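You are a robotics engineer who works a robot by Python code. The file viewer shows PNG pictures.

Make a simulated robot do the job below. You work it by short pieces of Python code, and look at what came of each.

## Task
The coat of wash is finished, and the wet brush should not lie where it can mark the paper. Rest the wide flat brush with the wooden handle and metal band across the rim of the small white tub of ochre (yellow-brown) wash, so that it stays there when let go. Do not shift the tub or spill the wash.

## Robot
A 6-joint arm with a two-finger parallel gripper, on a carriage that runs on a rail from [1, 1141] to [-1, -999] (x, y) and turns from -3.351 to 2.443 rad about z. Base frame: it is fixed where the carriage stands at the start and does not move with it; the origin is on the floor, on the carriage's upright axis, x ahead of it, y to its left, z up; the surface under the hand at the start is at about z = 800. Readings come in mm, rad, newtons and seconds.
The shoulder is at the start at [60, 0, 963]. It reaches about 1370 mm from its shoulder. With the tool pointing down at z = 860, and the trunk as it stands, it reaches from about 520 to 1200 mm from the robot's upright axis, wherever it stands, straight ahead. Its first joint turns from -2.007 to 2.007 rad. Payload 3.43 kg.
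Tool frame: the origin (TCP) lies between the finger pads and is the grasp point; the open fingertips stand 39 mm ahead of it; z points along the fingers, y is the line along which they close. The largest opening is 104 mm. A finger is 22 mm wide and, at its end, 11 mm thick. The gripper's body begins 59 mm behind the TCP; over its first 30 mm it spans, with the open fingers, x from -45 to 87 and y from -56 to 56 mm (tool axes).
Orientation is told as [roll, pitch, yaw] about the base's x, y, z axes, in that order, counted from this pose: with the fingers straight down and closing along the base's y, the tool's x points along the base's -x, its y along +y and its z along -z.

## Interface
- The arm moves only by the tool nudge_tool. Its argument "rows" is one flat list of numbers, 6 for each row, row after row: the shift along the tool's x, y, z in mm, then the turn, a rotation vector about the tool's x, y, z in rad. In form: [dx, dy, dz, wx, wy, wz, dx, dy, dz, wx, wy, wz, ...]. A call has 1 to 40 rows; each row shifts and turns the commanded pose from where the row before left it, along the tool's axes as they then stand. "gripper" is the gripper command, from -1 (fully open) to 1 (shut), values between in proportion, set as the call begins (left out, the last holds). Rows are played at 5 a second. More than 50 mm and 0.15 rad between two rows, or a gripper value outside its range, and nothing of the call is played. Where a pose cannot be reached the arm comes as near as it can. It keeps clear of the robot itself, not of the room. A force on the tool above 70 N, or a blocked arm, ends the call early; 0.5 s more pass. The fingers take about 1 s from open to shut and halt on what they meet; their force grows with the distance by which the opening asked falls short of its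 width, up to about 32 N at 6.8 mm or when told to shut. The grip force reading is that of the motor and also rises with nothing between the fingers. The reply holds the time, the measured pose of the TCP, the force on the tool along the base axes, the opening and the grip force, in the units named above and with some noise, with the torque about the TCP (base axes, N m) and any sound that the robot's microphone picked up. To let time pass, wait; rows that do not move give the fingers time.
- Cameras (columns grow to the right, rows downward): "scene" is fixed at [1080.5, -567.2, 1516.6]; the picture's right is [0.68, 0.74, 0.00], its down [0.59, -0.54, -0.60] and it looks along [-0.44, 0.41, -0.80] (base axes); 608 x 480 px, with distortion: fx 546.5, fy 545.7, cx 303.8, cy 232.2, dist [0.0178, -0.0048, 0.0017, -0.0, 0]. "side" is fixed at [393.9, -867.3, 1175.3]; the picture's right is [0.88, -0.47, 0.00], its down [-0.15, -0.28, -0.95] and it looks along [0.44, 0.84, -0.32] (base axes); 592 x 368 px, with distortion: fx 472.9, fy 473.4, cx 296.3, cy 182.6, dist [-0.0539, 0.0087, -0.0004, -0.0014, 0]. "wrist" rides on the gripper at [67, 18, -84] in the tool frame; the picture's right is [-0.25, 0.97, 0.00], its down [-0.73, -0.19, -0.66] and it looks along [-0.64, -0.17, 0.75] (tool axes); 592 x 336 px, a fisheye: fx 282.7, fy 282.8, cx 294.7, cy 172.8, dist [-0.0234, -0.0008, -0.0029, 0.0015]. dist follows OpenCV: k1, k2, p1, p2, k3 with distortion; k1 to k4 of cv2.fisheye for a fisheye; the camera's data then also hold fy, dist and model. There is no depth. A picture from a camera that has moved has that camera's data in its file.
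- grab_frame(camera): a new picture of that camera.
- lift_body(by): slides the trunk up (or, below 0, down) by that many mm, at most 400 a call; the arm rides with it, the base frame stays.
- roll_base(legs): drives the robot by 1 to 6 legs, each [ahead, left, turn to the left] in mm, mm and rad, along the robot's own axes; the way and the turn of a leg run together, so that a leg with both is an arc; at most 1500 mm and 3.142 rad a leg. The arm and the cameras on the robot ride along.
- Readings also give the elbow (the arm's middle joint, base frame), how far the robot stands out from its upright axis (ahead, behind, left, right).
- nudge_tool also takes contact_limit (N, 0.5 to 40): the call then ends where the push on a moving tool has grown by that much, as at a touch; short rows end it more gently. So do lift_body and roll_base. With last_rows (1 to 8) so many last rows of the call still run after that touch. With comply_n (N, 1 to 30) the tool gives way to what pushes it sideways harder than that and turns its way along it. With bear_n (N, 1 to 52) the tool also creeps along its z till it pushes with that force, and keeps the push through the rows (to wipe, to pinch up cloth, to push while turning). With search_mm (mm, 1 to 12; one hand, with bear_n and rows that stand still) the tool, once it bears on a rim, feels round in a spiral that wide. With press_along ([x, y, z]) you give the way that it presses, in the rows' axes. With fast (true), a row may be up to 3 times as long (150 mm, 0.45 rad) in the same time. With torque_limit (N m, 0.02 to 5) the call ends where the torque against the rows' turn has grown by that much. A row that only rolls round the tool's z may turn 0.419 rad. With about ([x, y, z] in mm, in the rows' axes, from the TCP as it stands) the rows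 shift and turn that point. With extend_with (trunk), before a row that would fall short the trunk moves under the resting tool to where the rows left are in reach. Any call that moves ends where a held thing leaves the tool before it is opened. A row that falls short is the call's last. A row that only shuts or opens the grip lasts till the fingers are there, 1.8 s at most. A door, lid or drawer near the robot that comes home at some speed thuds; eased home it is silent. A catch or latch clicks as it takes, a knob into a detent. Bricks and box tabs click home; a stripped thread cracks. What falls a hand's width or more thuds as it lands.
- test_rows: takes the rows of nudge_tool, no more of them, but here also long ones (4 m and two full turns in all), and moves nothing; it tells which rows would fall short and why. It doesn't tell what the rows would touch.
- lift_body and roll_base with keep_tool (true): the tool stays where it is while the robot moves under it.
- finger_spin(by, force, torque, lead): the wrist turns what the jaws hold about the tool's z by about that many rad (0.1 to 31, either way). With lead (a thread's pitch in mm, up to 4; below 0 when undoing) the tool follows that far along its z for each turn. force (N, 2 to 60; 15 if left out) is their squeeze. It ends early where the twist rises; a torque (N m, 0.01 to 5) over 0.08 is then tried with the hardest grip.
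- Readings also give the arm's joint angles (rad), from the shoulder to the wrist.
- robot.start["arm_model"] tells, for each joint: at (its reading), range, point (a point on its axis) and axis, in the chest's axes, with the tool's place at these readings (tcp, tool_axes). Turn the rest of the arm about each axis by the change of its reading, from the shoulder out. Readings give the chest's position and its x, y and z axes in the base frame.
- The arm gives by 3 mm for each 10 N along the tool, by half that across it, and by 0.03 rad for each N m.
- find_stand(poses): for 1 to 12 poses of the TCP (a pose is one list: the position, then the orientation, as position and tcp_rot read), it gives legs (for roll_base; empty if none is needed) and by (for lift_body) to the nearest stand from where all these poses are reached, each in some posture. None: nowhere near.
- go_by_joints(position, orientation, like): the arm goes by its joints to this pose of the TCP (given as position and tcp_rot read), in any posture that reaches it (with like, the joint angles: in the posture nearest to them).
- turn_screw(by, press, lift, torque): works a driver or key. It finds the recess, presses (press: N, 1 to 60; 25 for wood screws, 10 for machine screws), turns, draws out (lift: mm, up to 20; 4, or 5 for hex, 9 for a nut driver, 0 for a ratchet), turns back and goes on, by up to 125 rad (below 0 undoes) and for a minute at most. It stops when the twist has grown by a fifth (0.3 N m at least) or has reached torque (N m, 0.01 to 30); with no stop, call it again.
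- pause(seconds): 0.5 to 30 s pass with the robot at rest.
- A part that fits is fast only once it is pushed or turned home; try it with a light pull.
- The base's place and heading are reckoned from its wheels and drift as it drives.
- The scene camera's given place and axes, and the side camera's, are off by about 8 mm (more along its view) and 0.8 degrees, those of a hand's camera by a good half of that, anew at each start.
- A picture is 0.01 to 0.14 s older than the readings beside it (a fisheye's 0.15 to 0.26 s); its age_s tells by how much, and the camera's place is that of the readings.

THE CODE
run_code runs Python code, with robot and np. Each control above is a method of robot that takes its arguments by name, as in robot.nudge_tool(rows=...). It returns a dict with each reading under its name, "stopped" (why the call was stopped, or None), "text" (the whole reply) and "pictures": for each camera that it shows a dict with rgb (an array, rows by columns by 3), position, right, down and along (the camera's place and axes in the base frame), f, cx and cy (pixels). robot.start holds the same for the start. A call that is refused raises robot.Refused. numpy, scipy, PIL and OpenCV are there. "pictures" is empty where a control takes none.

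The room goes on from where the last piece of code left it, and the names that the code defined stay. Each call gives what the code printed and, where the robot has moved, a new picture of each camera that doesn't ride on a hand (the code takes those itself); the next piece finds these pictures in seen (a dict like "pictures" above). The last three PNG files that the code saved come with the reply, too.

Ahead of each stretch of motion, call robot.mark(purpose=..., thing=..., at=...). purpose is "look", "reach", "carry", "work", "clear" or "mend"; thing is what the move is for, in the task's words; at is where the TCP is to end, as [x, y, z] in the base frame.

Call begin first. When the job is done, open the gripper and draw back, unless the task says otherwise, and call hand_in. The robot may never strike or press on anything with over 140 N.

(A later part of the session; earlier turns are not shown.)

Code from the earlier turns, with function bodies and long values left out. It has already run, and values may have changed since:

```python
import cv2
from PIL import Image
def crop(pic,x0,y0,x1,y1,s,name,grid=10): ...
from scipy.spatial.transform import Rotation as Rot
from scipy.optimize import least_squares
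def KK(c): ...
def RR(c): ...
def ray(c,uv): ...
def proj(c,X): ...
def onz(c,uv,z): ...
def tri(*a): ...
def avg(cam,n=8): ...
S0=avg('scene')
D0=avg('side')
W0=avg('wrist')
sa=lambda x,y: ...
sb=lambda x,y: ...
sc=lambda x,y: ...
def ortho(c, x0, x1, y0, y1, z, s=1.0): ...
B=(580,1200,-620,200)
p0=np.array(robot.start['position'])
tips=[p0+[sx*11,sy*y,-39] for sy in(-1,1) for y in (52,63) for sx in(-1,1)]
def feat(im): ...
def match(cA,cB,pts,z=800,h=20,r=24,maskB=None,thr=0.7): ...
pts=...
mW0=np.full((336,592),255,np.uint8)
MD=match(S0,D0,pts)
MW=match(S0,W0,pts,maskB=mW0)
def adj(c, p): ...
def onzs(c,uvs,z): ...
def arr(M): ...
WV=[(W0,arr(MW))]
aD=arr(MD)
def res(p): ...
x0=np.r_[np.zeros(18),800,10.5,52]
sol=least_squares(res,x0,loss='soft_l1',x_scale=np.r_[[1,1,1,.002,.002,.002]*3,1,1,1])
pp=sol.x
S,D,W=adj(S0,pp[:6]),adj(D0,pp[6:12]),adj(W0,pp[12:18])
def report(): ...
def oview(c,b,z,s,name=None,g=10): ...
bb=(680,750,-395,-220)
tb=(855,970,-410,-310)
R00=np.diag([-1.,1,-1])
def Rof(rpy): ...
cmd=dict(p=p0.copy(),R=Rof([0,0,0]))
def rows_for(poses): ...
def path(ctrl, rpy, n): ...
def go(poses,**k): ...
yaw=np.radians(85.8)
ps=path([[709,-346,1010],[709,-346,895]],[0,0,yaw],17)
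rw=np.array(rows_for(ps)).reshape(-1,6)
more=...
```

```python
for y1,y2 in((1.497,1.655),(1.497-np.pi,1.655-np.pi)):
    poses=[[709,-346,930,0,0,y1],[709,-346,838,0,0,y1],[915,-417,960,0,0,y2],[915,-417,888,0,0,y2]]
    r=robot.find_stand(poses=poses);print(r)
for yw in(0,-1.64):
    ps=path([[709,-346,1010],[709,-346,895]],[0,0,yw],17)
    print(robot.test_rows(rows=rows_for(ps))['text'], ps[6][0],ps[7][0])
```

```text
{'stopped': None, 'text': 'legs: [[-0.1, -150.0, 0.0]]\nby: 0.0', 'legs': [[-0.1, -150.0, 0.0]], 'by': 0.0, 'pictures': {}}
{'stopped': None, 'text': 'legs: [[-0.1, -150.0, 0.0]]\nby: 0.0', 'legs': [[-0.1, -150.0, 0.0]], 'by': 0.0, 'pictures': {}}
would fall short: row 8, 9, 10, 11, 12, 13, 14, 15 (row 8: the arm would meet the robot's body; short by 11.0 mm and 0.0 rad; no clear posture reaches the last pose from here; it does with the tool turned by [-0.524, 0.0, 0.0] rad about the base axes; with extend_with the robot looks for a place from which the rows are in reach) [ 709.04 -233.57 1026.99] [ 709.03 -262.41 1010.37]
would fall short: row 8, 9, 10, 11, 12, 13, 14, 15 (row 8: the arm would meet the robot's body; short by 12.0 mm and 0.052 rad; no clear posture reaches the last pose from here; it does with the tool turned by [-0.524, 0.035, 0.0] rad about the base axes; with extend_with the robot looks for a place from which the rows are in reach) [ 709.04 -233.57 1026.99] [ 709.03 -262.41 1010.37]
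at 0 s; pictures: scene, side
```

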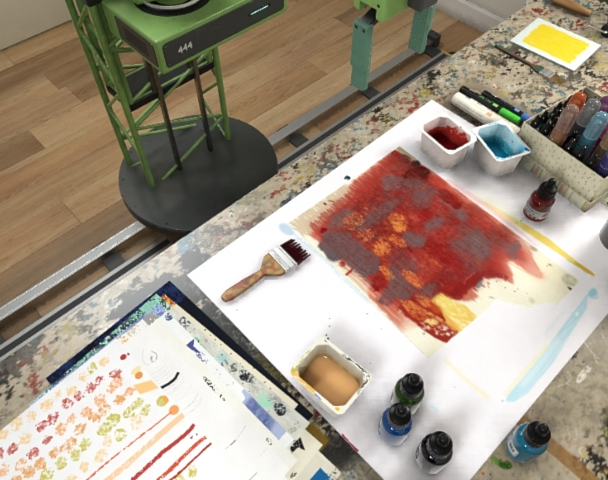

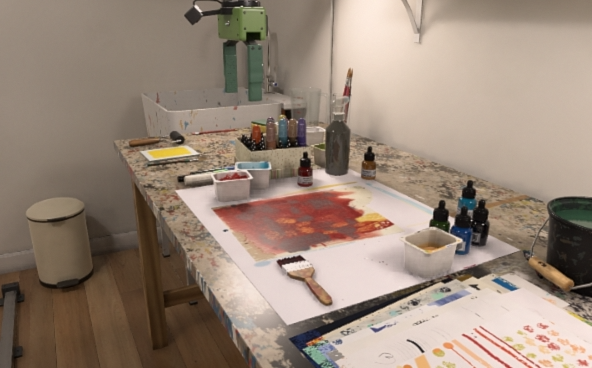

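```python
robot.mark(purpose='reach',thing='wide flat brush',at=[709,-304,1092])
r=robot.roll_base(legs=[[0,-240,0]]);print(r['text'])
r1=r
W1=avg('wrist');S1=avg('scene');D1=avg('side')
print({a:b for a,b in W1.items() if a!='rgb'})
crop(W1,0,0,592,336,2,'c.png',50)
```

```text
time_s: 2.0
position: [708.7, -291.6, 1092.1]
tcp_rot: [0.0, -0.001, 0.013]
force: [0.1, -0.2, 0.2]
wrist_torque: [0.03, -0.02, 0.0]
grip_width: 104.3
grip_force: 0.2
joint angles: [0.098, 0.361, 0.0, 1.972, 0.0, 0.808, -0.098]
elbow: [344.0, -259.8, 1592.1]
trunk travel left (down, up): [-578.0, 412.0]
robot x, y, heading: [0.6, -235.7, 0.014]
stands out: [771.0, 315.0, 1610.0, 993.0]
chest position: [-0.3, -236.2, 962.7]
chest axes: [[0.9999, 0.0121, 0.0001], [-0.0121, 0.9999, 0.0], [-0.0001, 0.0, 1.0]]
{'position': array([ 643.1, -276.1, 1177.2]), 'right': array([ 0.24,  0.97, -0.  ]), 'down': array([ 0.73, -0.18,  0.66]), 'along': array([ 0.64, -0.16, -0.75]), 'f': 282.7, 'cx': 294.7, 'cy': 172.8, 'fy': 282.8, 'dist': array([-0.02, -0.  , -0.  ,  0.  ]), 'model': 'fisheye', 'age_s': 0.192}
at 2 s; pictures: scene, side, c.png
```

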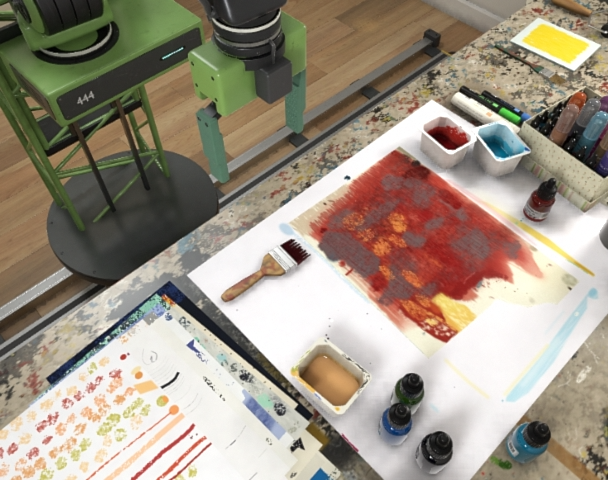

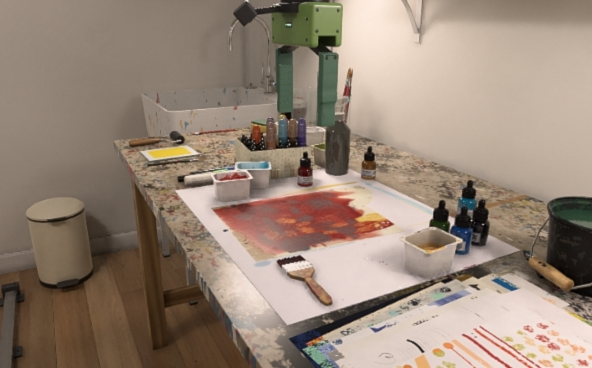

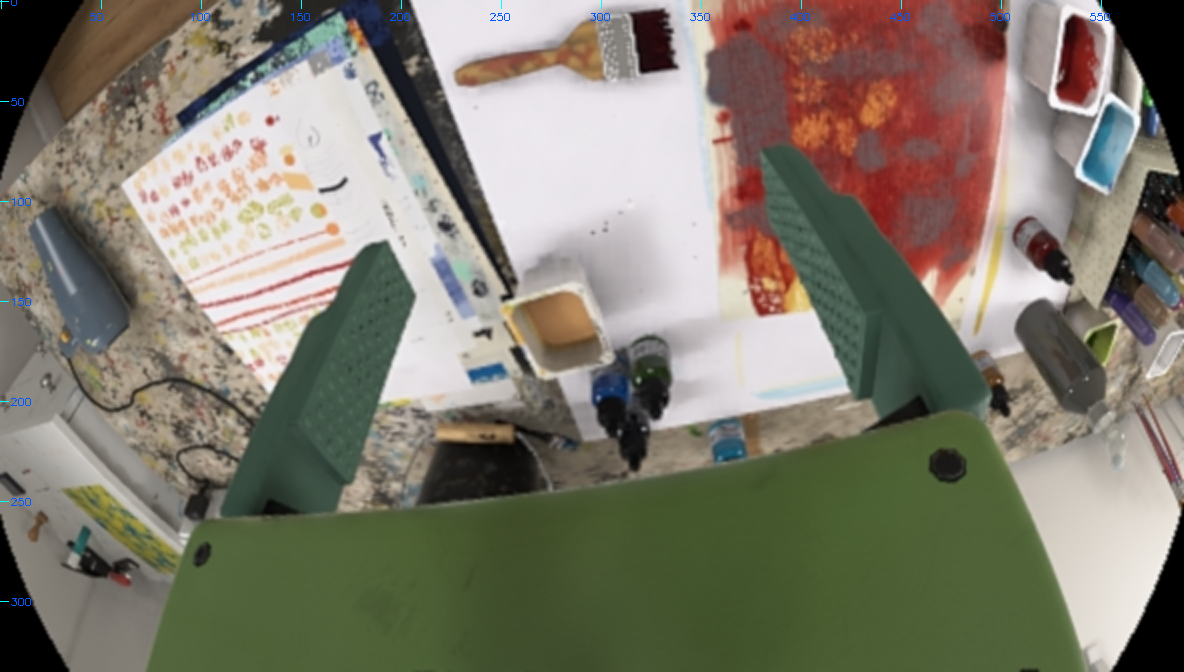

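```python
cmd['p']=np.array(r1['position']);cmd['R']=Rof([0,0,0.013])
ps=path([[709,-346,1010],[709,-346,890]],[0,0,yaw],16)
more=[(np.array([709,-346,838.]),Rof([0,0,yaw])),(np.array([709,-346,930.]),Rof([0,0,yaw])),(np.array([915,-417,930.]),Rof([0,0,1.66])),(np.array([915,-417,886.]),Rof([0,0,1.66])),(np.array([880,-417,1040.]),Rof([0,0,1.66]))]
t=robot.test_rows(rows=rows_for(ps+more));print(t['text'])
if 'would fall short: row' not in t['text']:
    robot.mark(purpose='reach',thing='wide flat brush',at=[709,-346,890])
    r2=go(ps,gripper=0.27)
    W2=avg('wrist');W2=avg('wrist');S2=avg('scene');D2=avg('side')
    crop(W2,0,0,592,336,2,'c.png',50)
```

```text
every row is in reach
time_s: 5.6
position: [710.5, -347.2, 889.9]
tcp_rot: [0.0, 0.002, 1.493]
force: [-0.9, -0.4, -0.6]
wrist_torque: [-0.03, 0.04, 0.01]
grip_width: 38.1
grip_force: 0.1
joint angles: [0.18, 0.602, 0.0, 2.119, -0.005, 0.422, -1.658]
elbow: [482.6, -309.4, 1505.4]
joints allow a turn about the tool's z of: [4.538, -1.222]
trunk travel left (down, up): [-578.0, 412.0]
robot x, y, heading: [-0.5, -238.2, 0.014]
stands out: [773.0, 315.0, 1611.0, 992.0]
chest position: [0.9, -237.9, 963.4]
chest axes: [[0.9999, 0.0121, -0.0002], [-0.0121, 0.9999, 0.0], [0.0002, 0.0, 1.0]]
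at 6 s; pictures: scene, side, c.png
```

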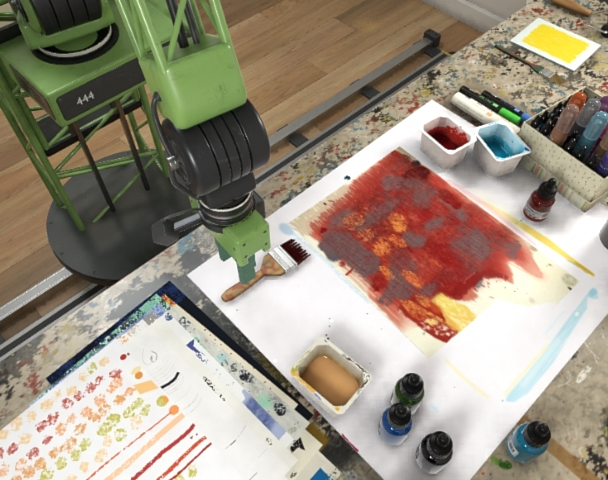

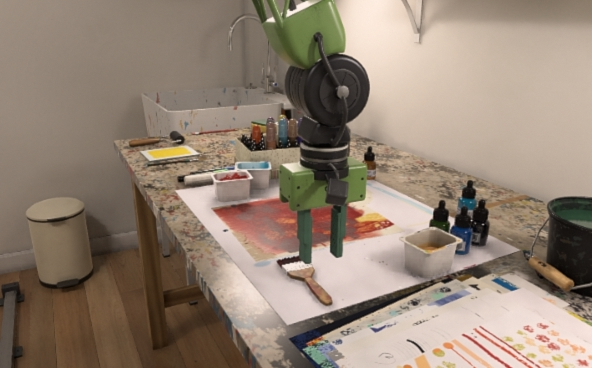

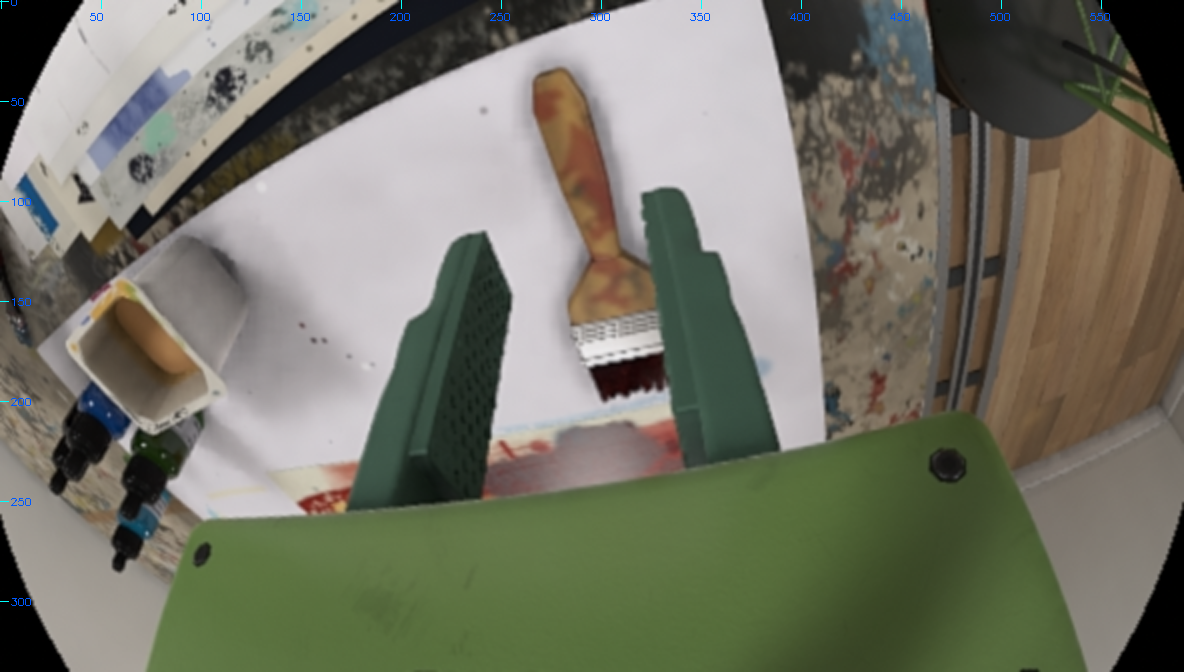

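```python
# tool pose from the wrist camera's (averaged) pose
Rt0=Rof([0,0,0]); camR_t=RR(W0)@Rt0; camp_t=Rt0.T@(W0['position']-p0); print(camp_t, W0['position'])
def toolpose(w):
    U,_,Vt=np.linalg.svd(RR(w).T@camR_t);R=U@Vt
    return w['position']-R@camp_t,R
p2,R2=toolpose(W2);print(p2,Rot.from_matrix(R2@R00).as_euler('xyz')*1000, toolpose(W1)[0])
def tipsof(p,R,g): return [p+R@[sx*10.6,sy*y,39] for sy in(-1,1) for y in (g/2+.8,g/2+11) for sx in(-1,1)]
def overlay(c,b,s,n,X):
    im=crop(c,*b,s,n)
    for u in proj(c,X): cv2.circle(im,(int((u[0]-b[0]+.5)*s),int((u[1]-b[1]+.5)*s)),3,(255,0,0),-1)
    Image.fromarray(im).save(n);return im
T=tipsof(p2,R2,38.1)
i1=overlay(adj(D2,pp[6:12]),(270,225,360,315),7,'a.png',T)
i2=overlay(adj(S2,pp[:6]),(210,225,300,315),7,'a.png',T)
Image.fromarray(np.hstack([i1,i2])).save('a.png')
overlay(adj(W2,pp[12:18]),(190,20,390,220),5,'b.png',T)
Image.fromarray(np.vstack([oview(adj(W1,pp[12:18]),bb,805,6),oview(adj(W2,pp[12:18]),bb,805,6)])).save('c.png')
```

```text
[ 67.4  17.7 -84.5] [ 641.7  -45.9 1176.5]
[ 710.28 -347.37  889.42] [   3.67    1.69 1494.26] [ 710.75 -292.84 1092.7 ]
at 6 s; pictures: a.png, b.png, c.png
```

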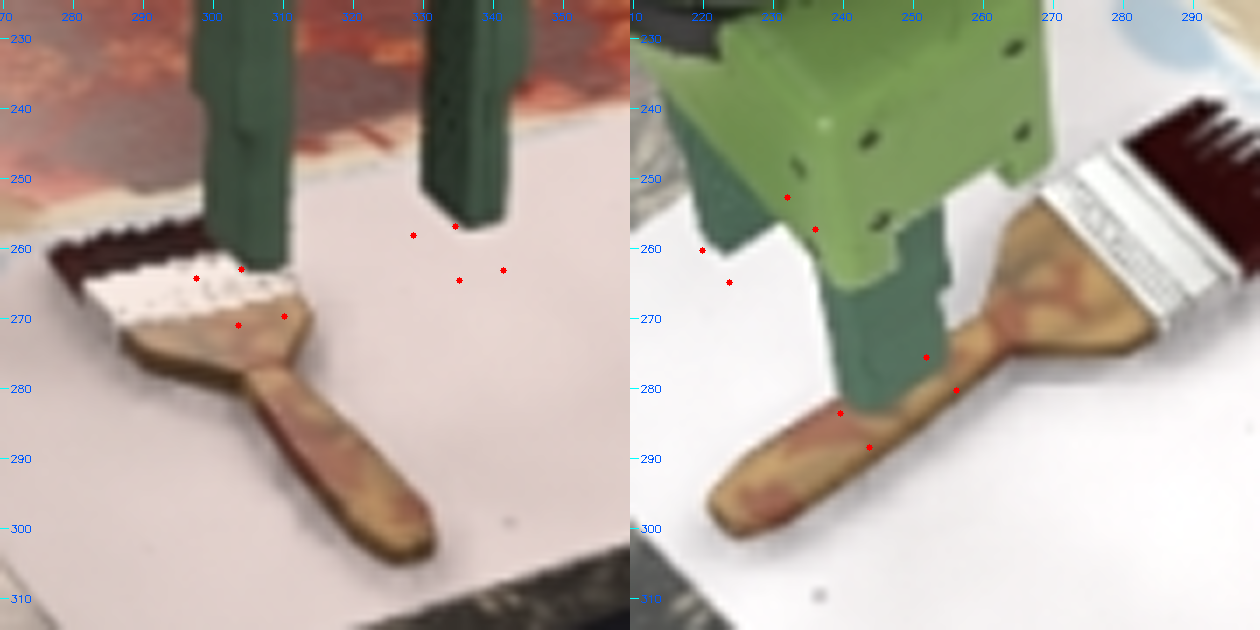

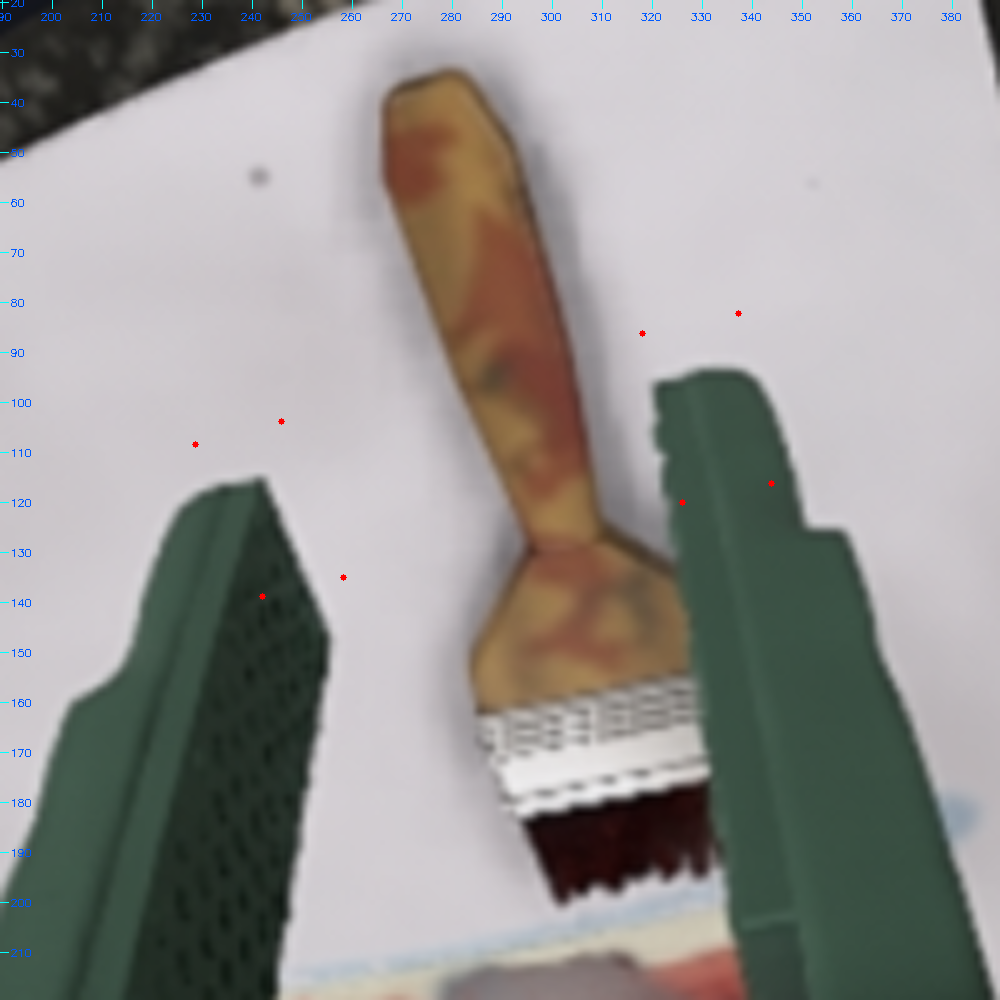

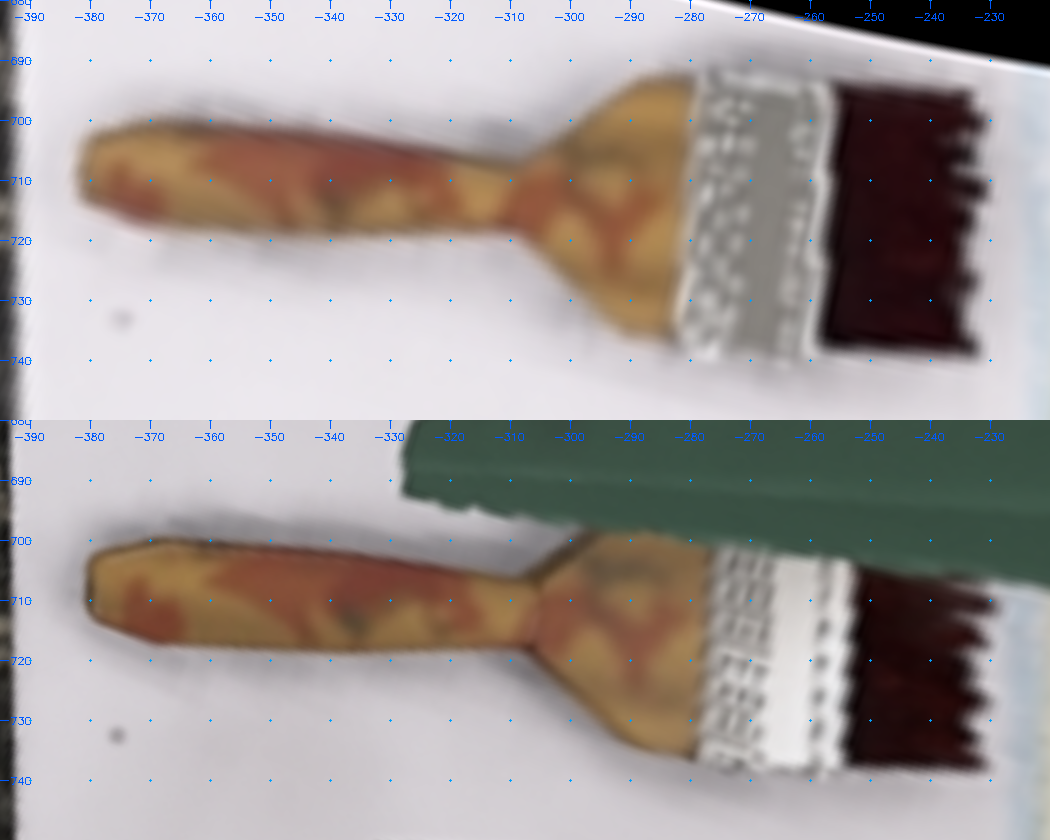

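```python
S_=S
pts2=[(x,y) for x in range(650,1090,25) for y in range(-225,70,25)]+[(625,-392),(1096,-386),(968,-386),(625,-380),(625,-200),(625,-50),(1110,-260),(1120,-90)]
MW1=match(S0,W1,pts2,maskB=mW0);print(len(MW1))
mW2=np.full((336,592),255,np.uint8)
cv2.fillPoly(mW2,[np.array([[0,336],[100,255],[172,250],[200,158],[224,115],[245,112],[259,148],[244,243],[338,230],[317,92],[342,90],[362,125],[392,220],[480,200],[592,336]])],0)
Bold=B;B=(540,1200,-620,200)
M2=match(S,adj(W2,pp[12:18]),[(x,y) for x in (605,615,625) for y in range(-410,-200,12)]+[(733,-375),(853,-308),(858,-312)],z=800.3,h=10,r=6,maskB=mW2,thr=.6);B=Bold
print(len(M2))
for k,(a,b) in M2.items(): print(k,tri((S,a),(adj(W2,pp[12:18]),b)))
p1,R1=toolpose(W1)
i1=overlay(adj(D1,pp[6:12]),(260,0,360,140),6,'a.png',tipsof(p1,R1,104.3))
i2=overlay(adj(D2,pp[6:12]),(270,140,370,280),6,'a.png',[])
Image.fromarray(np.hstack([i1,i2])).save('a.png')
overlay(adj(S1,pp[:6]),(170,30,330,200),6,'b.png',tipsof(p1,R1,104.3))
Image.fromarray(np.hstack([oview(adj(W1,pp[12:18]),tb,851.5,6),oview(adj(W2,pp[12:18]),tb,851.5,6)])).save('c.png')
```

```text
40
43
(605, -362) (array([ 602.61, -360.63,  796.86]), array([0.41, 0.41]))
(605, -350) (array([ 602.  , -348.51,  795.93]), array([0.2, 0.2]))
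(605, -338) (array([ 602.36, -336.52,  796.72]), array([0.39, 0.39]))
(605, -326) (array([ 602.1 , -324.42,  796.29]), array([0.3, 0.3]))
(605, -314) (array([ 602.26, -312.44,  796.7 ]), array([0.39, 0.39]))
(605, -302) (array([ 602.8 , -300.72,  797.48]), array([0.34, 0.34]))
(605, -290) (array([ 602.65, -288.59,  797.57]), array([0.53, 0.53]))
(605, -278) (array([ 602.46, -276.45,  797.37]), array([0.57, 0.57]))
(605, -266) (array([ 602.79, -264.64,  798.  ]), array([0.64, 0.64]))
(605, -254) (array([ 602.95, -252.73,  798.25]), array([0.63, 0.63]))
(605, -242) (array([ 602.81, -240.63,  798.13]), array([0.68, 0.68]))
(605, -230) (array([ 602.7 , -228.55,  798.14]), array([0.77, 0.77]))
(605, -218) (array([ 602.95, -216.73,  798.64]), array([0.84, 0.84]))
(605, -206) (array([ 602.86, -204.65,  798.59]), array([0.89, 0.89]))
(615, -362) (array([ 612.39, -360.47,  796.45]), array([0.44, 0.44]))
(615, -350) (array([ 612.9 , -348.99,  797.1 ]), array([0.07, 0.07]))
(615, -338) (array([ 613.06, -336.95,  797.48]), array([0.18, 0.18]))
(615, -326) (array([ 613.07, -324.92,  797.57]), array([0.21, 0.21]))
(615, -314) (array([ 612.97, -312.79,  797.58]), array([0.32, 0.32]))
(615, -302) (array([ 612.77, -300.64,  797.43]), array([0.4, 0.4]))
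(615, -290) (array([ 612.83, -288.64,  797.7 ]), array([0.5, 0.5]))
(615, -278) (array([ 612.63, -276.5 ,  797.45]), array([0.52, 0.52]))
(615, -266) (array([ 612.85, -264.62,  797.95]), array([0.6, 0.6]))
(615, -254) (array([ 613.27, -252.88,  798.66]), array([0.62, 0.62]))
(615, -242) (array([ 613.07, -240.74,  798.45]), array([0.68, 0.68]))
(615, -230) (array([ 613.02, -228.69,  798.41]), array([0.69, 0.69]))
(615, -218) (array([ 613.15, -216.76,  798.55]), array([0.65, 0.65]))
(615, -206) (array([ 612.87, -204.58,  798.47]), array([0.84, 0.84]))
(625, -362) (array([ 623.79, -361.23,  798.49]), array([0.27, 0.27]))
(625, -350) (array([ 623.09, -349.1 ,  797.3 ]), array([0.02, 0.02]))
(625, -338) (array([ 623.52, -337.14,  798.16]), array([0.21, 0.21]))
(625, -326) (array([ 623.42, -325.11,  797.96]), array([0.14, 0.14]))
(625, -314) (array([ 623.69, -313.17,  798.56]), array([0.27, 0.27]))
(625, -302) (array([ 623.54, -301.08,  798.37]), array([0.28, 0.28]))
(625, -290) (array([ 623.56, -289.07,  798.49]), array([0.32, 0.32]))
(625, -278) (array([ 623.65, -277.1 ,  798.76]), array([0.39, 0.39]))
(625, -266) (array([ 623.53, -265.02,  798.6 ]), array([0.4, 0.4]))
(625, -254) (array([ 623.82, -253.2 ,  799.34]), array([0.56, 0.56]))
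(625, -242) (array([ 623.36, -240.88,  798.47]), array([0.46, 0.46]))
(625, -230) (array([ 623.47, -228.94,  798.72]), array([0.5, 0.5]))
(625, -218) (array([ 623.68, -217.09,  799.06]), array([0.5, 0.5]))
(625, -206) (array([ 623.49, -204.96,  799.03]), array([0.64, 0.64]))
(853, -308) (array([ 852.64, -307.14,  799.73]), array([0.64, 0.64]))
Traceback (most recent call last):
  File "code11", line 13, in <module>
    i2=overlay(adj(D2,pp[6:12]),(270,140,370,280),6,'a.png',[])
  File "code10", line 11, in overlay
    for u in proj(c,X): cv2.circle(im,(int((u[0]-b[0]+.5)*s),int((u[1]-b[1]+.5)*s)),3,(255,0,0),-1)
             ~~~~^^^^^
  File "code2", line 12, in proj
    X=np.atleast_2d(np.array(X,float)); Y=(X-c['position'])@RR(c).T
                                           ~^~~~~~~~~~~~~~
ValueError: operands could not be broadcast together with shapes (1,0) (3,)
at 6 s; pictures: a.png
```

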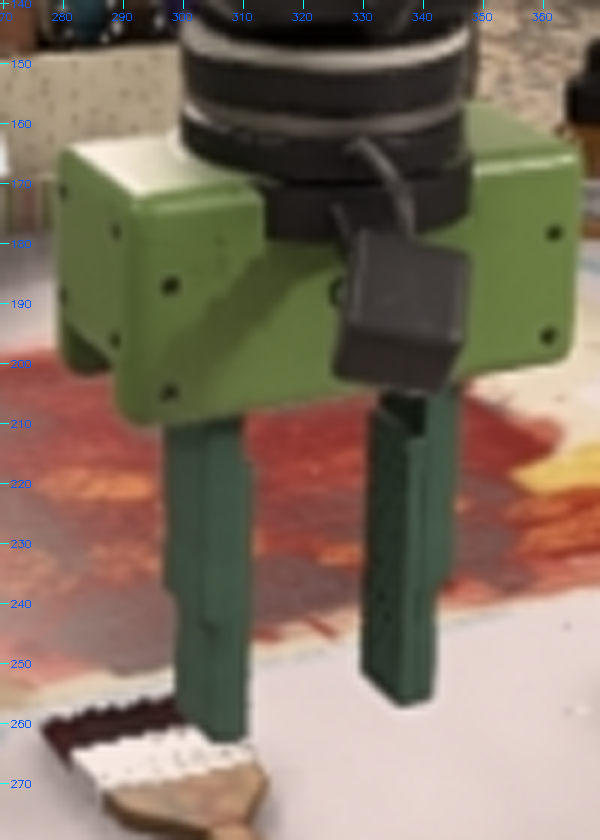

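```python
M2={k:v for k,v in M2.items() if k[0]>610}
M2['dot']=(np.array(sa(160,425)),np.array([241.3,54.7]))
WV=[(W0,arr(MW)),(W1,arr(MW1)),(W2,arr(M2))]
se=lambda x,y:(190+x/5-.5,20+y/5-.5)
sd=lambda x,y:(270+x/7-.5,225+y/7-.5)
ss=lambda x,y:(210+(x-630)/7-.5,225+y/7-.5)
def res(p):
    s,d=adj(S0,p[:6]),adj(D0,p[6:12]);z=p[18];hw,e,L0,L2=p[19:23];hy=52.15+e;h2=19.05+e
    r=[((proj(d,onzs(s,aD[0],z))-aD[1])/0.6).ravel()]
    for i,(w,a) in enumerate(WV):
        w=adj(w,p[12:18])
        if i<2: w=adj(w,p[23+6*i:29+6*i])
        r.append(((proj(w,onzs(s,a[0],z))-a[1])/0.7).ravel())
    T=lambda sx,sy:p0+[sx*hw,sy*hy,-L0]
    w=adj(W0,p[12:18])
    r.append(((proj(w,[T(-1,-1),T(1,-1),T(-1,1),T(1,1)])-[[193,119],[207.5,147.3],[380,74.3],[383.3,109]])/.7).ravel())
    r.append(((proj(s,[T(-1,1),T(1,1)])-[[407.7,47.3],[418.6,53.7]])/1.5).ravel())
    r.append(((proj(s,[p0+[0,-hy-9,-L0]])-[[356.5,87.7]])/1.5).ravel())
    r.append(((proj(d,[p0+[0,-hy-5,-L0],p0+[0,hy+5,-L0]])-[[254.7,100.0],[230.9,91.8]])/1).ravel())
    U=lambda x,y:p2+R2@[x,y,L2]
    w=adj(W2,p[12:18])
    r.append(((proj(w,[U(hw,-h2),U(-hw,-h2),U(hw,h2)])-[se(262,477),se(331,637),se(652,383)])/.7).ravel())
    r.append(((proj(d,[U(hw,-h2),U(-hw,-h2),U(hw,h2)])-[sd(464,231),sd(420,188),sd(289,269)])/.7).ravel())
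    r.append(((proj(s,[U(hw,h2+10),U(hw,-h2-10)])-[ss(701,235),ss(866,416)])/1.5).ravel())
    sg=np.array([5,5,8,.009,.009,.009]);sw=np.array([1.5,1.5,1.5,.003,.003,.003])
    r+= [p[:6]/sg,p[6:12]/sg,p[12:18]/(sg*.6),[(z-800)/8,(hw-10.5)/1,e/1.5,(L0-39)/.7],p[23:29]/sw,p[29:35]/(sw/2)]
    return np.concatenate(r)
x0=np.r_[pp[:20],0.5,39,30,np.zeros(12)]
sol=least_squares(res,x0,loss='soft_l1',x_scale=np.r_[[1,1,1,.002,.002,.002]*3,1,1,1,1,1,[1,1,1,.002,.002,.002]*2]);pq=sol.x
np.set_printoptions(precision=4,suppress=True)
print(pq[:18].reshape(3,6),pq[18:],np.sqrt(np.mean(sol.fun**2)));print(sol.fun[-68:])
print(np.sqrt(np.diag(np.linalg.inv(sol.jac.T@sol.jac))))
np.set_printoptions(precision=2,suppress=True)
aS=lambda c:adj(c,pq[:6]);aDd=lambda c:adj(c,pq[6:12]);aW=lambda c:adj(c,pq[12:18])
S,D,W=aS(S0),aDd(D0),adj(aW(W0),pq[23:29]);W1a=adj(aW(W1),pq[29:35]);W2a=aW(W2)
report()
Image.fromarray(np.vstack([oview(c,(685,745,-395,-220),806,6) for c in (S,W1a,W2a)])).save('a.png')
Image.fromarray(np.vstack([np.hstack([oview(c,tb,851,5) for c in cs]) for cs in((S,D),(W1a,W2a))])).save('b.png')
overlay(aDd(D1),(260,0,360,140),7,'c.png',tipsof(p1,R1,104.3));
```

```text
[[ -0.0691   1.3199   5.6853   0.0088  -0.007   -0.0077]
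 [  0.5635  -4.9886  -1.86     0.0033  -0.0001   0.0087]
 [  4.1606   3.1647 -12.9017   0.0091  -0.0032  -0.0043]] [800.9702  10.6113   1.0847  39.1879  27.6632  -0.2218  -0.4456  -0.3159
  -0.0001  -0.0018   0.0016   0.4804  -1.0617  -0.1892  -0.0006  -0.0008
   0.0006] 0.4929794579709799
[ 0.0671  0.7936  0.4953  0.5337 -0.5589  0.2263  0.1345 -0.4816  0.3155
 -0.2631  0.9661  0.0189 -0.2392 -0.2     0.4682  0.7316  0.3458  0.2268
  0.275  -0.2413  0.0853  0.1     0.1398 -0.2203  0.4695  0.0096 -0.2093
 -0.1394 -0.1822 -0.422  -0.1899 -1.1846  0.2881  0.5394 -0.0138  0.264
  0.7107  0.9749 -0.7771 -0.8528  0.1127 -0.9977 -0.2325  0.3682 -0.0146
  0.9713  1.3869  1.0549 -2.6879  1.6826 -0.5886 -0.8052  0.1213  0.1113
  0.7231  0.2685 -0.1479 -0.2971 -0.2106 -0.0466 -0.599   0.5322  0.6405
 -1.4157 -0.2523 -0.4255 -0.5417  0.4248]
[2.1487 1.707  1.9927 0.0019 0.0025 0.0019 1.7798 1.6007 2.0992 0.0015
 0.0024 0.0015 0.4371 0.6682 0.9764 0.0025 0.0025 0.0023 1.0622 0.1902
 0.2435 0.7254 0.9185 1.0415 0.9553 0.8591 0.0022 0.0023 0.0019 0.7142
 0.9584 0.6492 0.0016 0.0015 0.0015]
hend (array([ 705.53, -379.88,  804.  ]), array([0.95, 0.87, 0.82]))
neck (array([ 711.82, -307.54,  805.49]), array([0.18, 0.7 , 0.66]))
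ferL (array([ 691.49, -278.39,  807.49]), array([1.01, 0.68, 0.86]))
ferR (array([ 734.82, -282.78,  808.29]), array([1.16, 0.45, 1.  ]))
fer2L (array([ 692.74, -254.71,  807.32]), array([0.65, 1.09, 1.38]))
fer2R (array([ 736.46, -258.71,  806.66]), array([0.81, 0.78, 0.9 ]))
tipL (array([ 695.74, -231.31,  805.05]), array([2.35, 0.32, 2.21]))
tipR (array([ 738.41, -232.58,  805.09]), array([0.95, 1.83, 1.24]))
c1 (array([ 867.74, -331.92,  852.09]), array([1.15, 1.15]))
c2 (array([ 872.93, -394.99,  851.42]), array([0.49, 0.49]))
c3 (array([ 952.25, -387.41,  852.28]), array([0.35, 0.35]))
c4 (array([ 946.84, -325.98,  852.28]), array([0.76, 0.76]))
dot (array([ 732.81, -375.16,  800.76]), array([0.2, 0.2]))
green (array([ 987.73, -301.98,  883.86]), array([2.03, 2.03]))
blue (array([1001.51, -340.49,  883.78]), array([1.86, 1.86]))
black (array([1053.78, -332.09,  884.88]), array([1.81, 1.81]))
at 6 s; pictures: a.png, b.png, c.png
```

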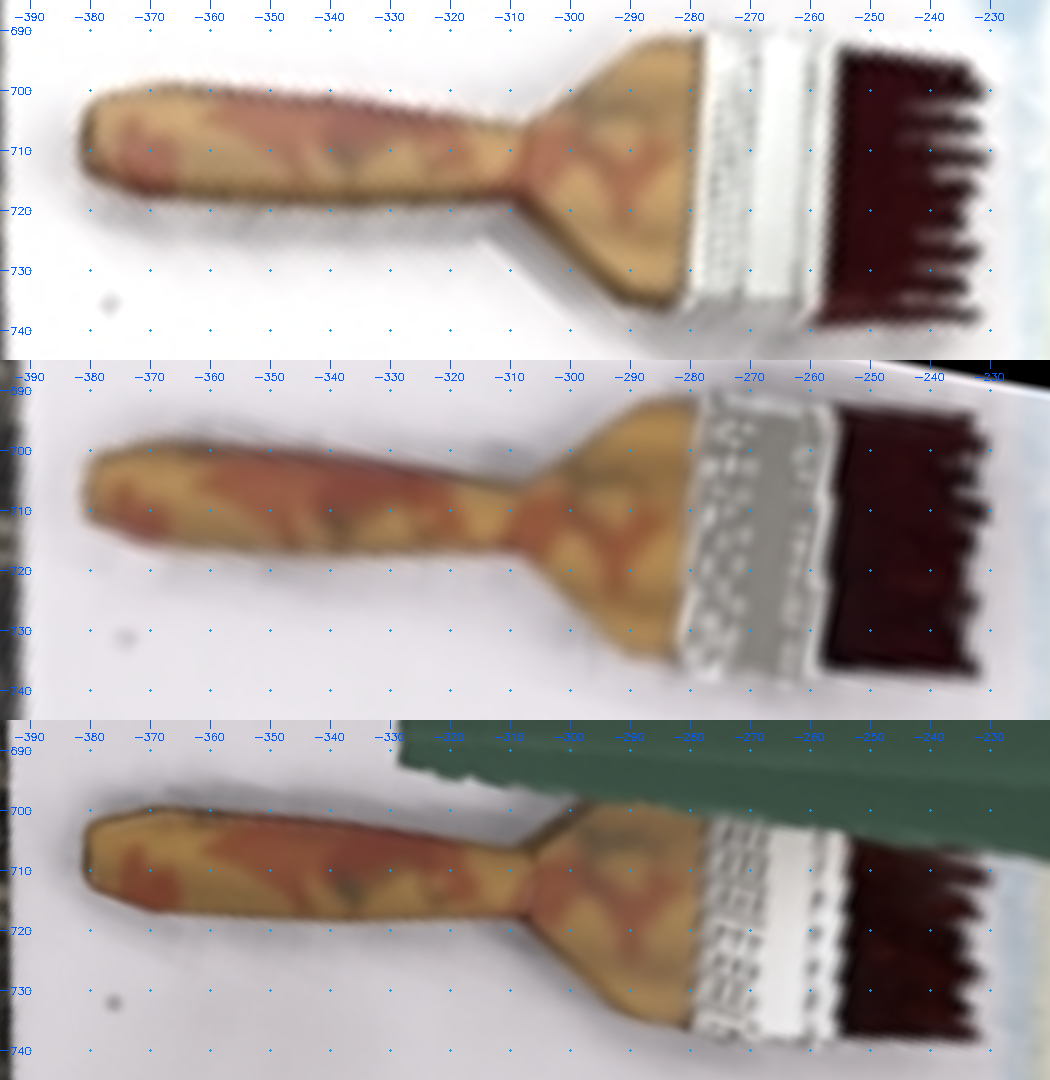

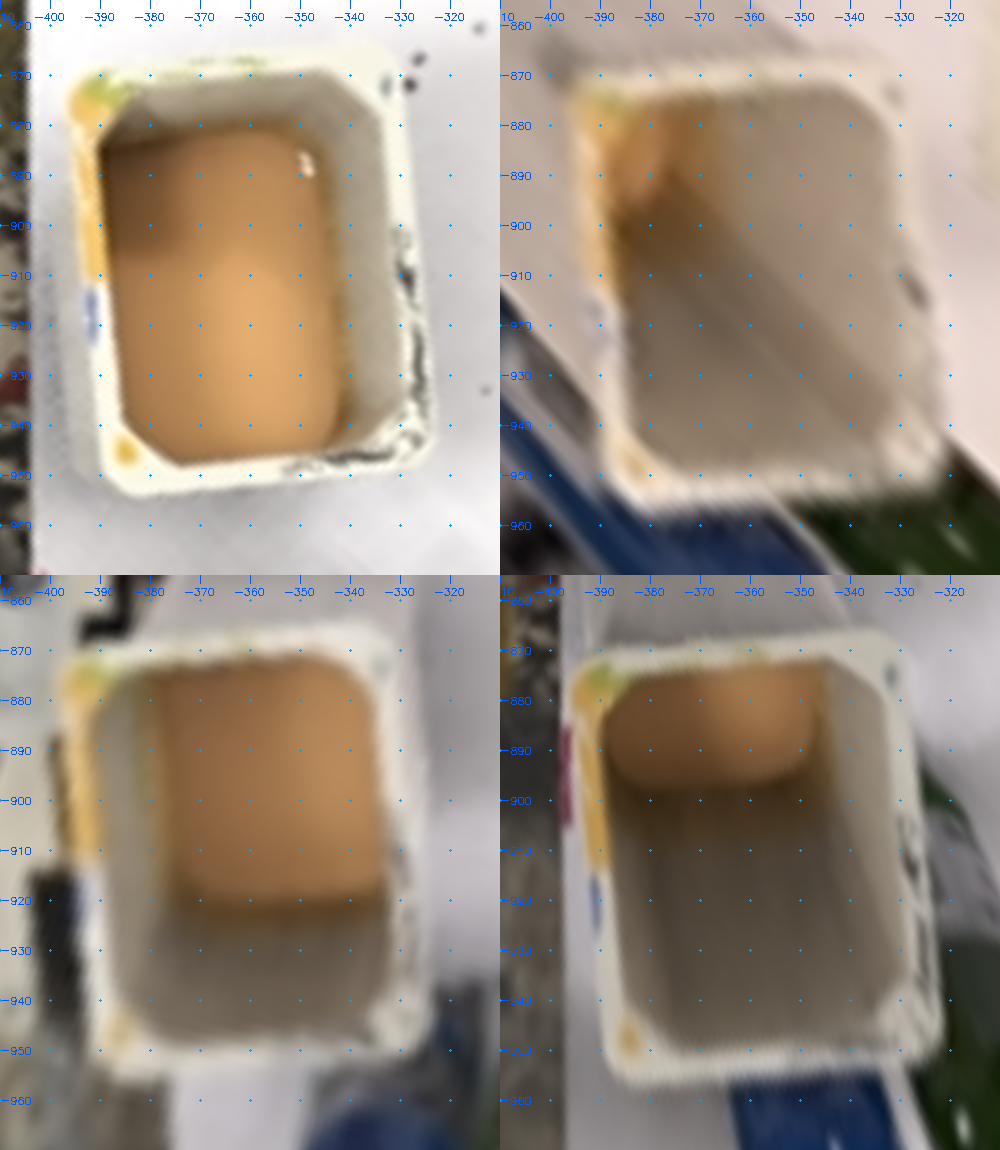

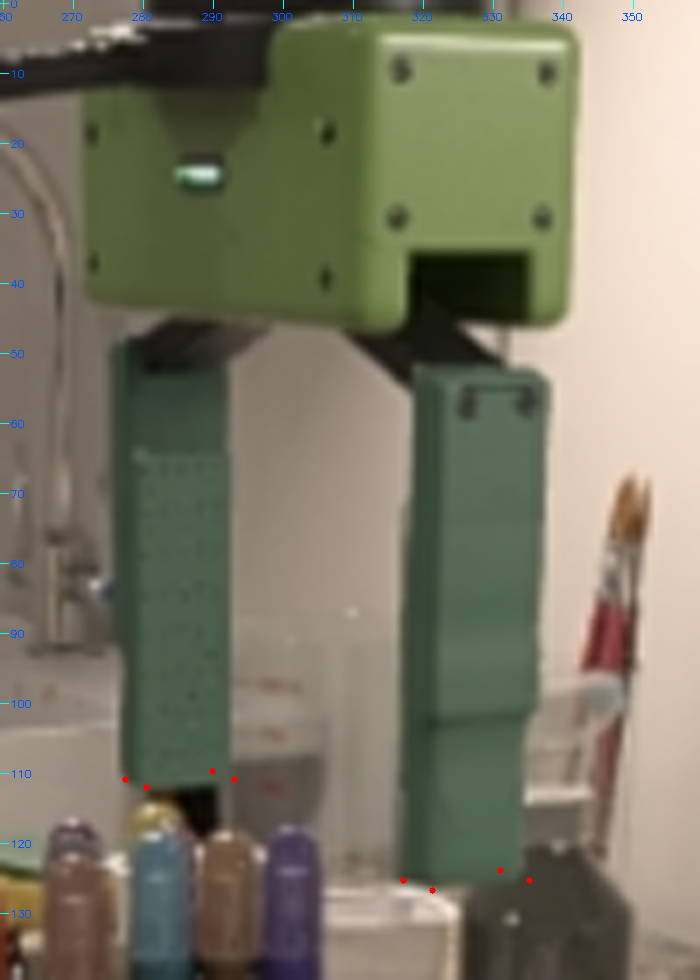

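```python
cmd['p']=np.array([710.3,-347.3,889.6]);cmd['R']=Rof([0.002,0.001,1.494])
yaw=1.507
robot.mark(purpose='reach',thing='wide flat brush',at=[709.2,-347,827])
r3=go(path([[709.2,-347,836]],[0,0,yaw],6),gripper=0.5)
W3=avg('wrist');W3=avg('wrist');S3=avg('scene');D3=avg('side')
p3,R3=toolpose(W3);print(p3)
def tipsof(p,R,g,L): return [p+R@[sx*10.6,sy*y,L] for sy in(-1,1) for y in (g/2+1.08,g/2+11) for sx in(-1,1)]
T=tipsof(p3,R3,r3['grip_width'],25.6)
overlay(aDd(D3),(270,240,360,320),10,'a.png',T)
overlay(aW(W3),(190,20,390,220),5,'b.png',T);
```

```text
time_s: 7.1
position: [709.1, -347.5, 836.7]
tcp_rot: [0.002, 0.001, 1.515]
force: [-0.1, -0.3, 0.1]
wrist_torque: [-0.01, -0.01, 0.0]
grip_width: 26.1
grip_force: 0.0
joint angles: [0.18, 0.675, 0.0, 2.145, -0.005, 0.325, -1.674]
elbow: [521.3, -316.2, 1474.1]
joints allow a turn about the tool's z of: [4.712, -1.222]
trunk travel left (down, up): [-578.0, 412.0]
robot x, y, heading: [-0.5, -238.2, 0.014]
stands out: [769.0, 315.0, 1611.0, 992.0]
chest position: [0.9, -237.9, 963.4]
chest axes: [[0.9999, 0.0121, -0.0001], [-0.0121, 0.9999, 0.0], [0.0001, 0.0, 1.0]]
[ 708.32 -346.77  836.58]
at 7 s; pictures: scene, side, a.png, b.png
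```

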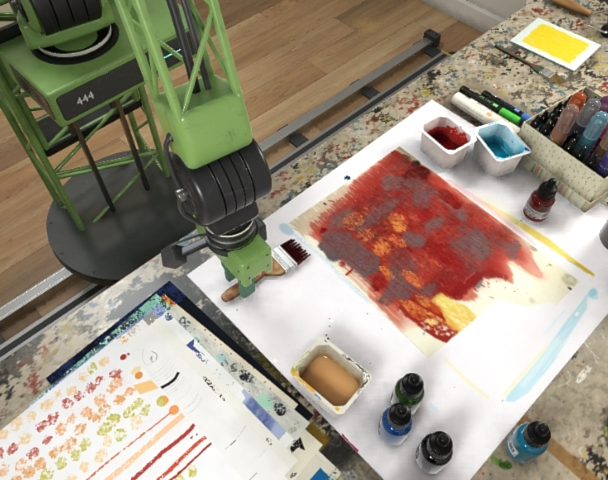

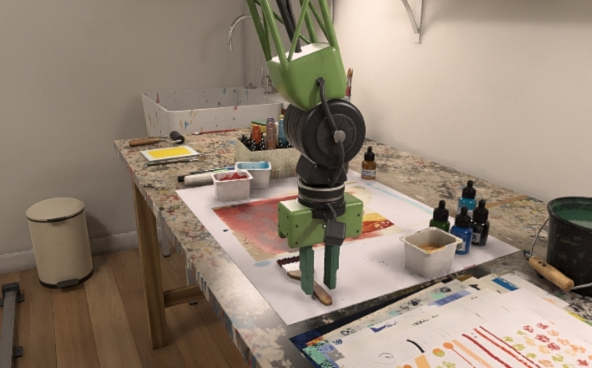

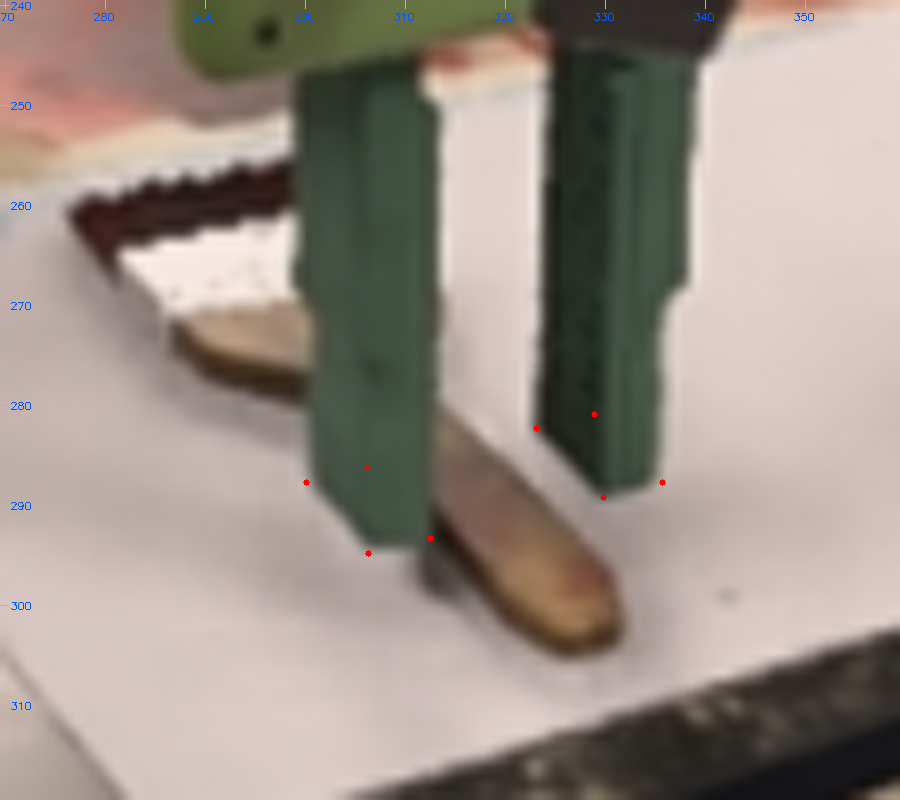

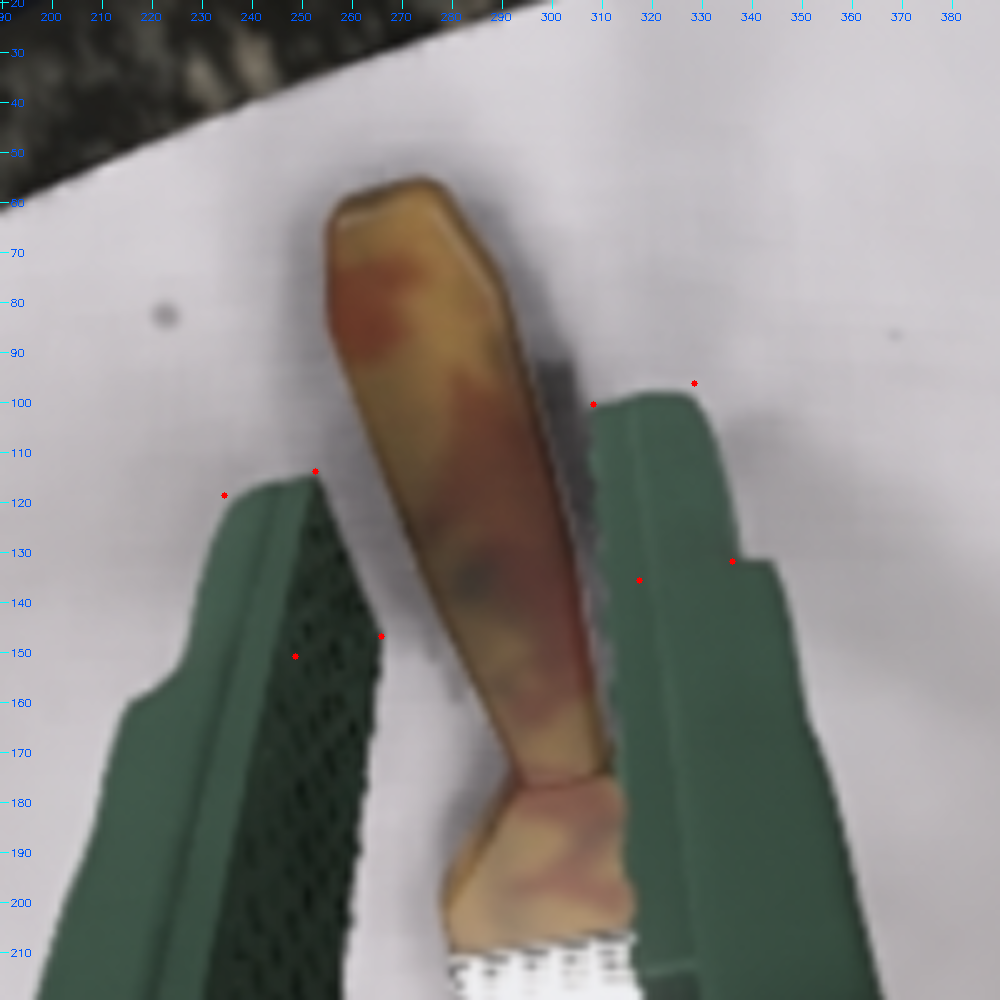

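```python
W3a=aW(W3)
print('dot',tri((W2a,(241.3,54.7)),(W3a,se(166,315)),(S,sa(160,425)),(D,sb(413,472))),tri((W2a,(241.3,54.7)),(W3a,se(166,315))))
print('dotb',tri((W2a,se(812,182)),(W3a,se(895,335))))
print('neck',tri((W2a,se(565,535)),(W3a,se(565,785)),(S,sa(288,237)),(D,sb(240,362))))
for z in (803,805):
    print(z,[R3.T@(onz(W3a,se(*u),z)-p3) for u in[(328,325),(500,275),(437,600),(570,550),(521,783),(610,770)]])
print('gap',tri((W2a,(241.3,54.7)),(S,sa(160,425))),tri((W3a,se(166,315)),(D,sb(413,472))))
oview(W3a,(685,745,-395,-270),805,7,'a.png');
```

```text
dot (array([ 732.94, -375.35,  800.81]), array([0.66, 0.69, 0.04, 0.4 ])) (array([ 736.48, -372.69,  790.46]), array([0.04, 0.04]))
dotb (array([ 662.18, -348.68,  797.59]), array([0.59, 0.59]))
neck (array([ 712.04, -308.37,  807.67]), array([1.07, 1.09, 0.72, 0.6 ]))
803 [array([22.4 , -9.76, 33.56]), array([22.93,  8.12, 33.63]), array([-12.77,  -8.94,  33.54]), array([-10.16,   7.  ,  33.61]), array([-41.89,  -6.94,  33.53]), array([-42.66,   4.22,  33.57])]
805 [array([23.17, -9.25, 31.56]), array([23.69,  8.36, 31.63]), array([-11.46,  -8.44,  31.54]), array([-8.9 ,  7.25, 31.61]), array([-40.13,  -6.47,  31.53]), array([-40.89,   4.51,  31.57])]
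gap (array([ 733.34, -375.37,  801.56]), array([0.17, 0.17])) (array([ 732.01, -376.23,  801.78]), array([0.12, 0.12]))
at 7 s; pictures: a.png
```

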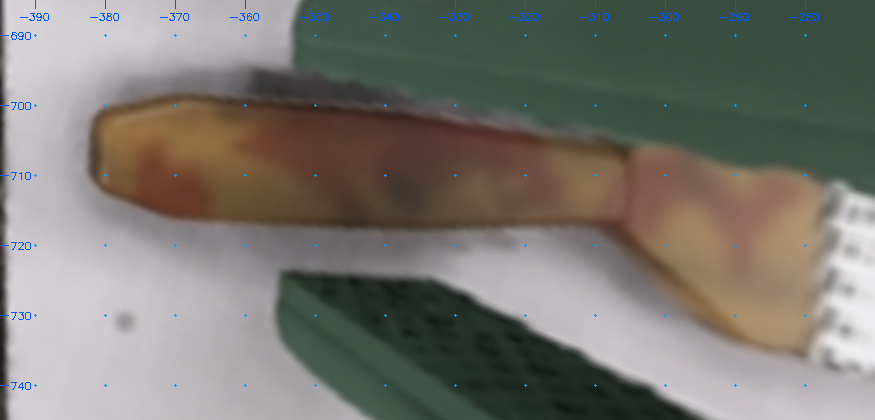

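```python
robot.mark(purpose='reach',thing='wide flat brush',at=[709.2,-347,826])
rows=[0,-0.5,3.5,0,0,0.006, 0,-0.2,3,0,0,0, 0,0,1.6,0,0,0, 0,0,1,0,0,0, 0,0,.8,0,0,0, 0,0,.8,0,0,0, 0,0,.8,0,0,0, 0,0,.8,0,0,0]
r4=robot.nudge_tool(rows=rows,contact_limit=2.5);print(r4['text'])
W4=avg('wrist');W4=avg('wrist');D4=avg('side')
p4,R4=toolpose(W4);print(p4)
T=tipsof(p4,R4,r4['grip_width'],25.6)
overlay(aDd(D4),(270,240,360,320),10,'a.png',T)
overlay(aW(W4),(190,20,390,220),5,'b.png',T);
```

```text
time_s: 9.1
position: [708.6, -345.6, 827.1]
tcp_rot: [0.001, 0.001, 1.503]
force: [-0.2, -0.5, 0.5]
wrist_torque: [0.0, 0.03, -0.01]
grip_width: 26.1
grip_force: 0.0
joint angles: [0.176, 0.689, 0.0, 2.145, -0.005, 0.307, -1.663]
elbow: [530.2, -315.3, 1464.9]
joints allow a turn about the tool's z of: [4.712, -1.222]
trunk travel left (down, up): [-578.0, 412.0]
robot x, y, heading: [-0.5, -238.2, 0.014]
stands out: [770.0, 315.0, 1611.0, 992.0]
chest position: [0.8, -237.9, 963.4]
chest axes: [[0.9999, 0.0122, 0.0], [-0.0122, 0.9999, 0.0], [0.0, 0.0, 1.0]]
stopped in row 8: the force on the tool changed by as much as was asked; the commanded pose now lies on the row's line, as far along as the tool got
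[ 708.68 -345.37  825.95]
at 9 s; pictures: scene, side, a.png, b.png
```

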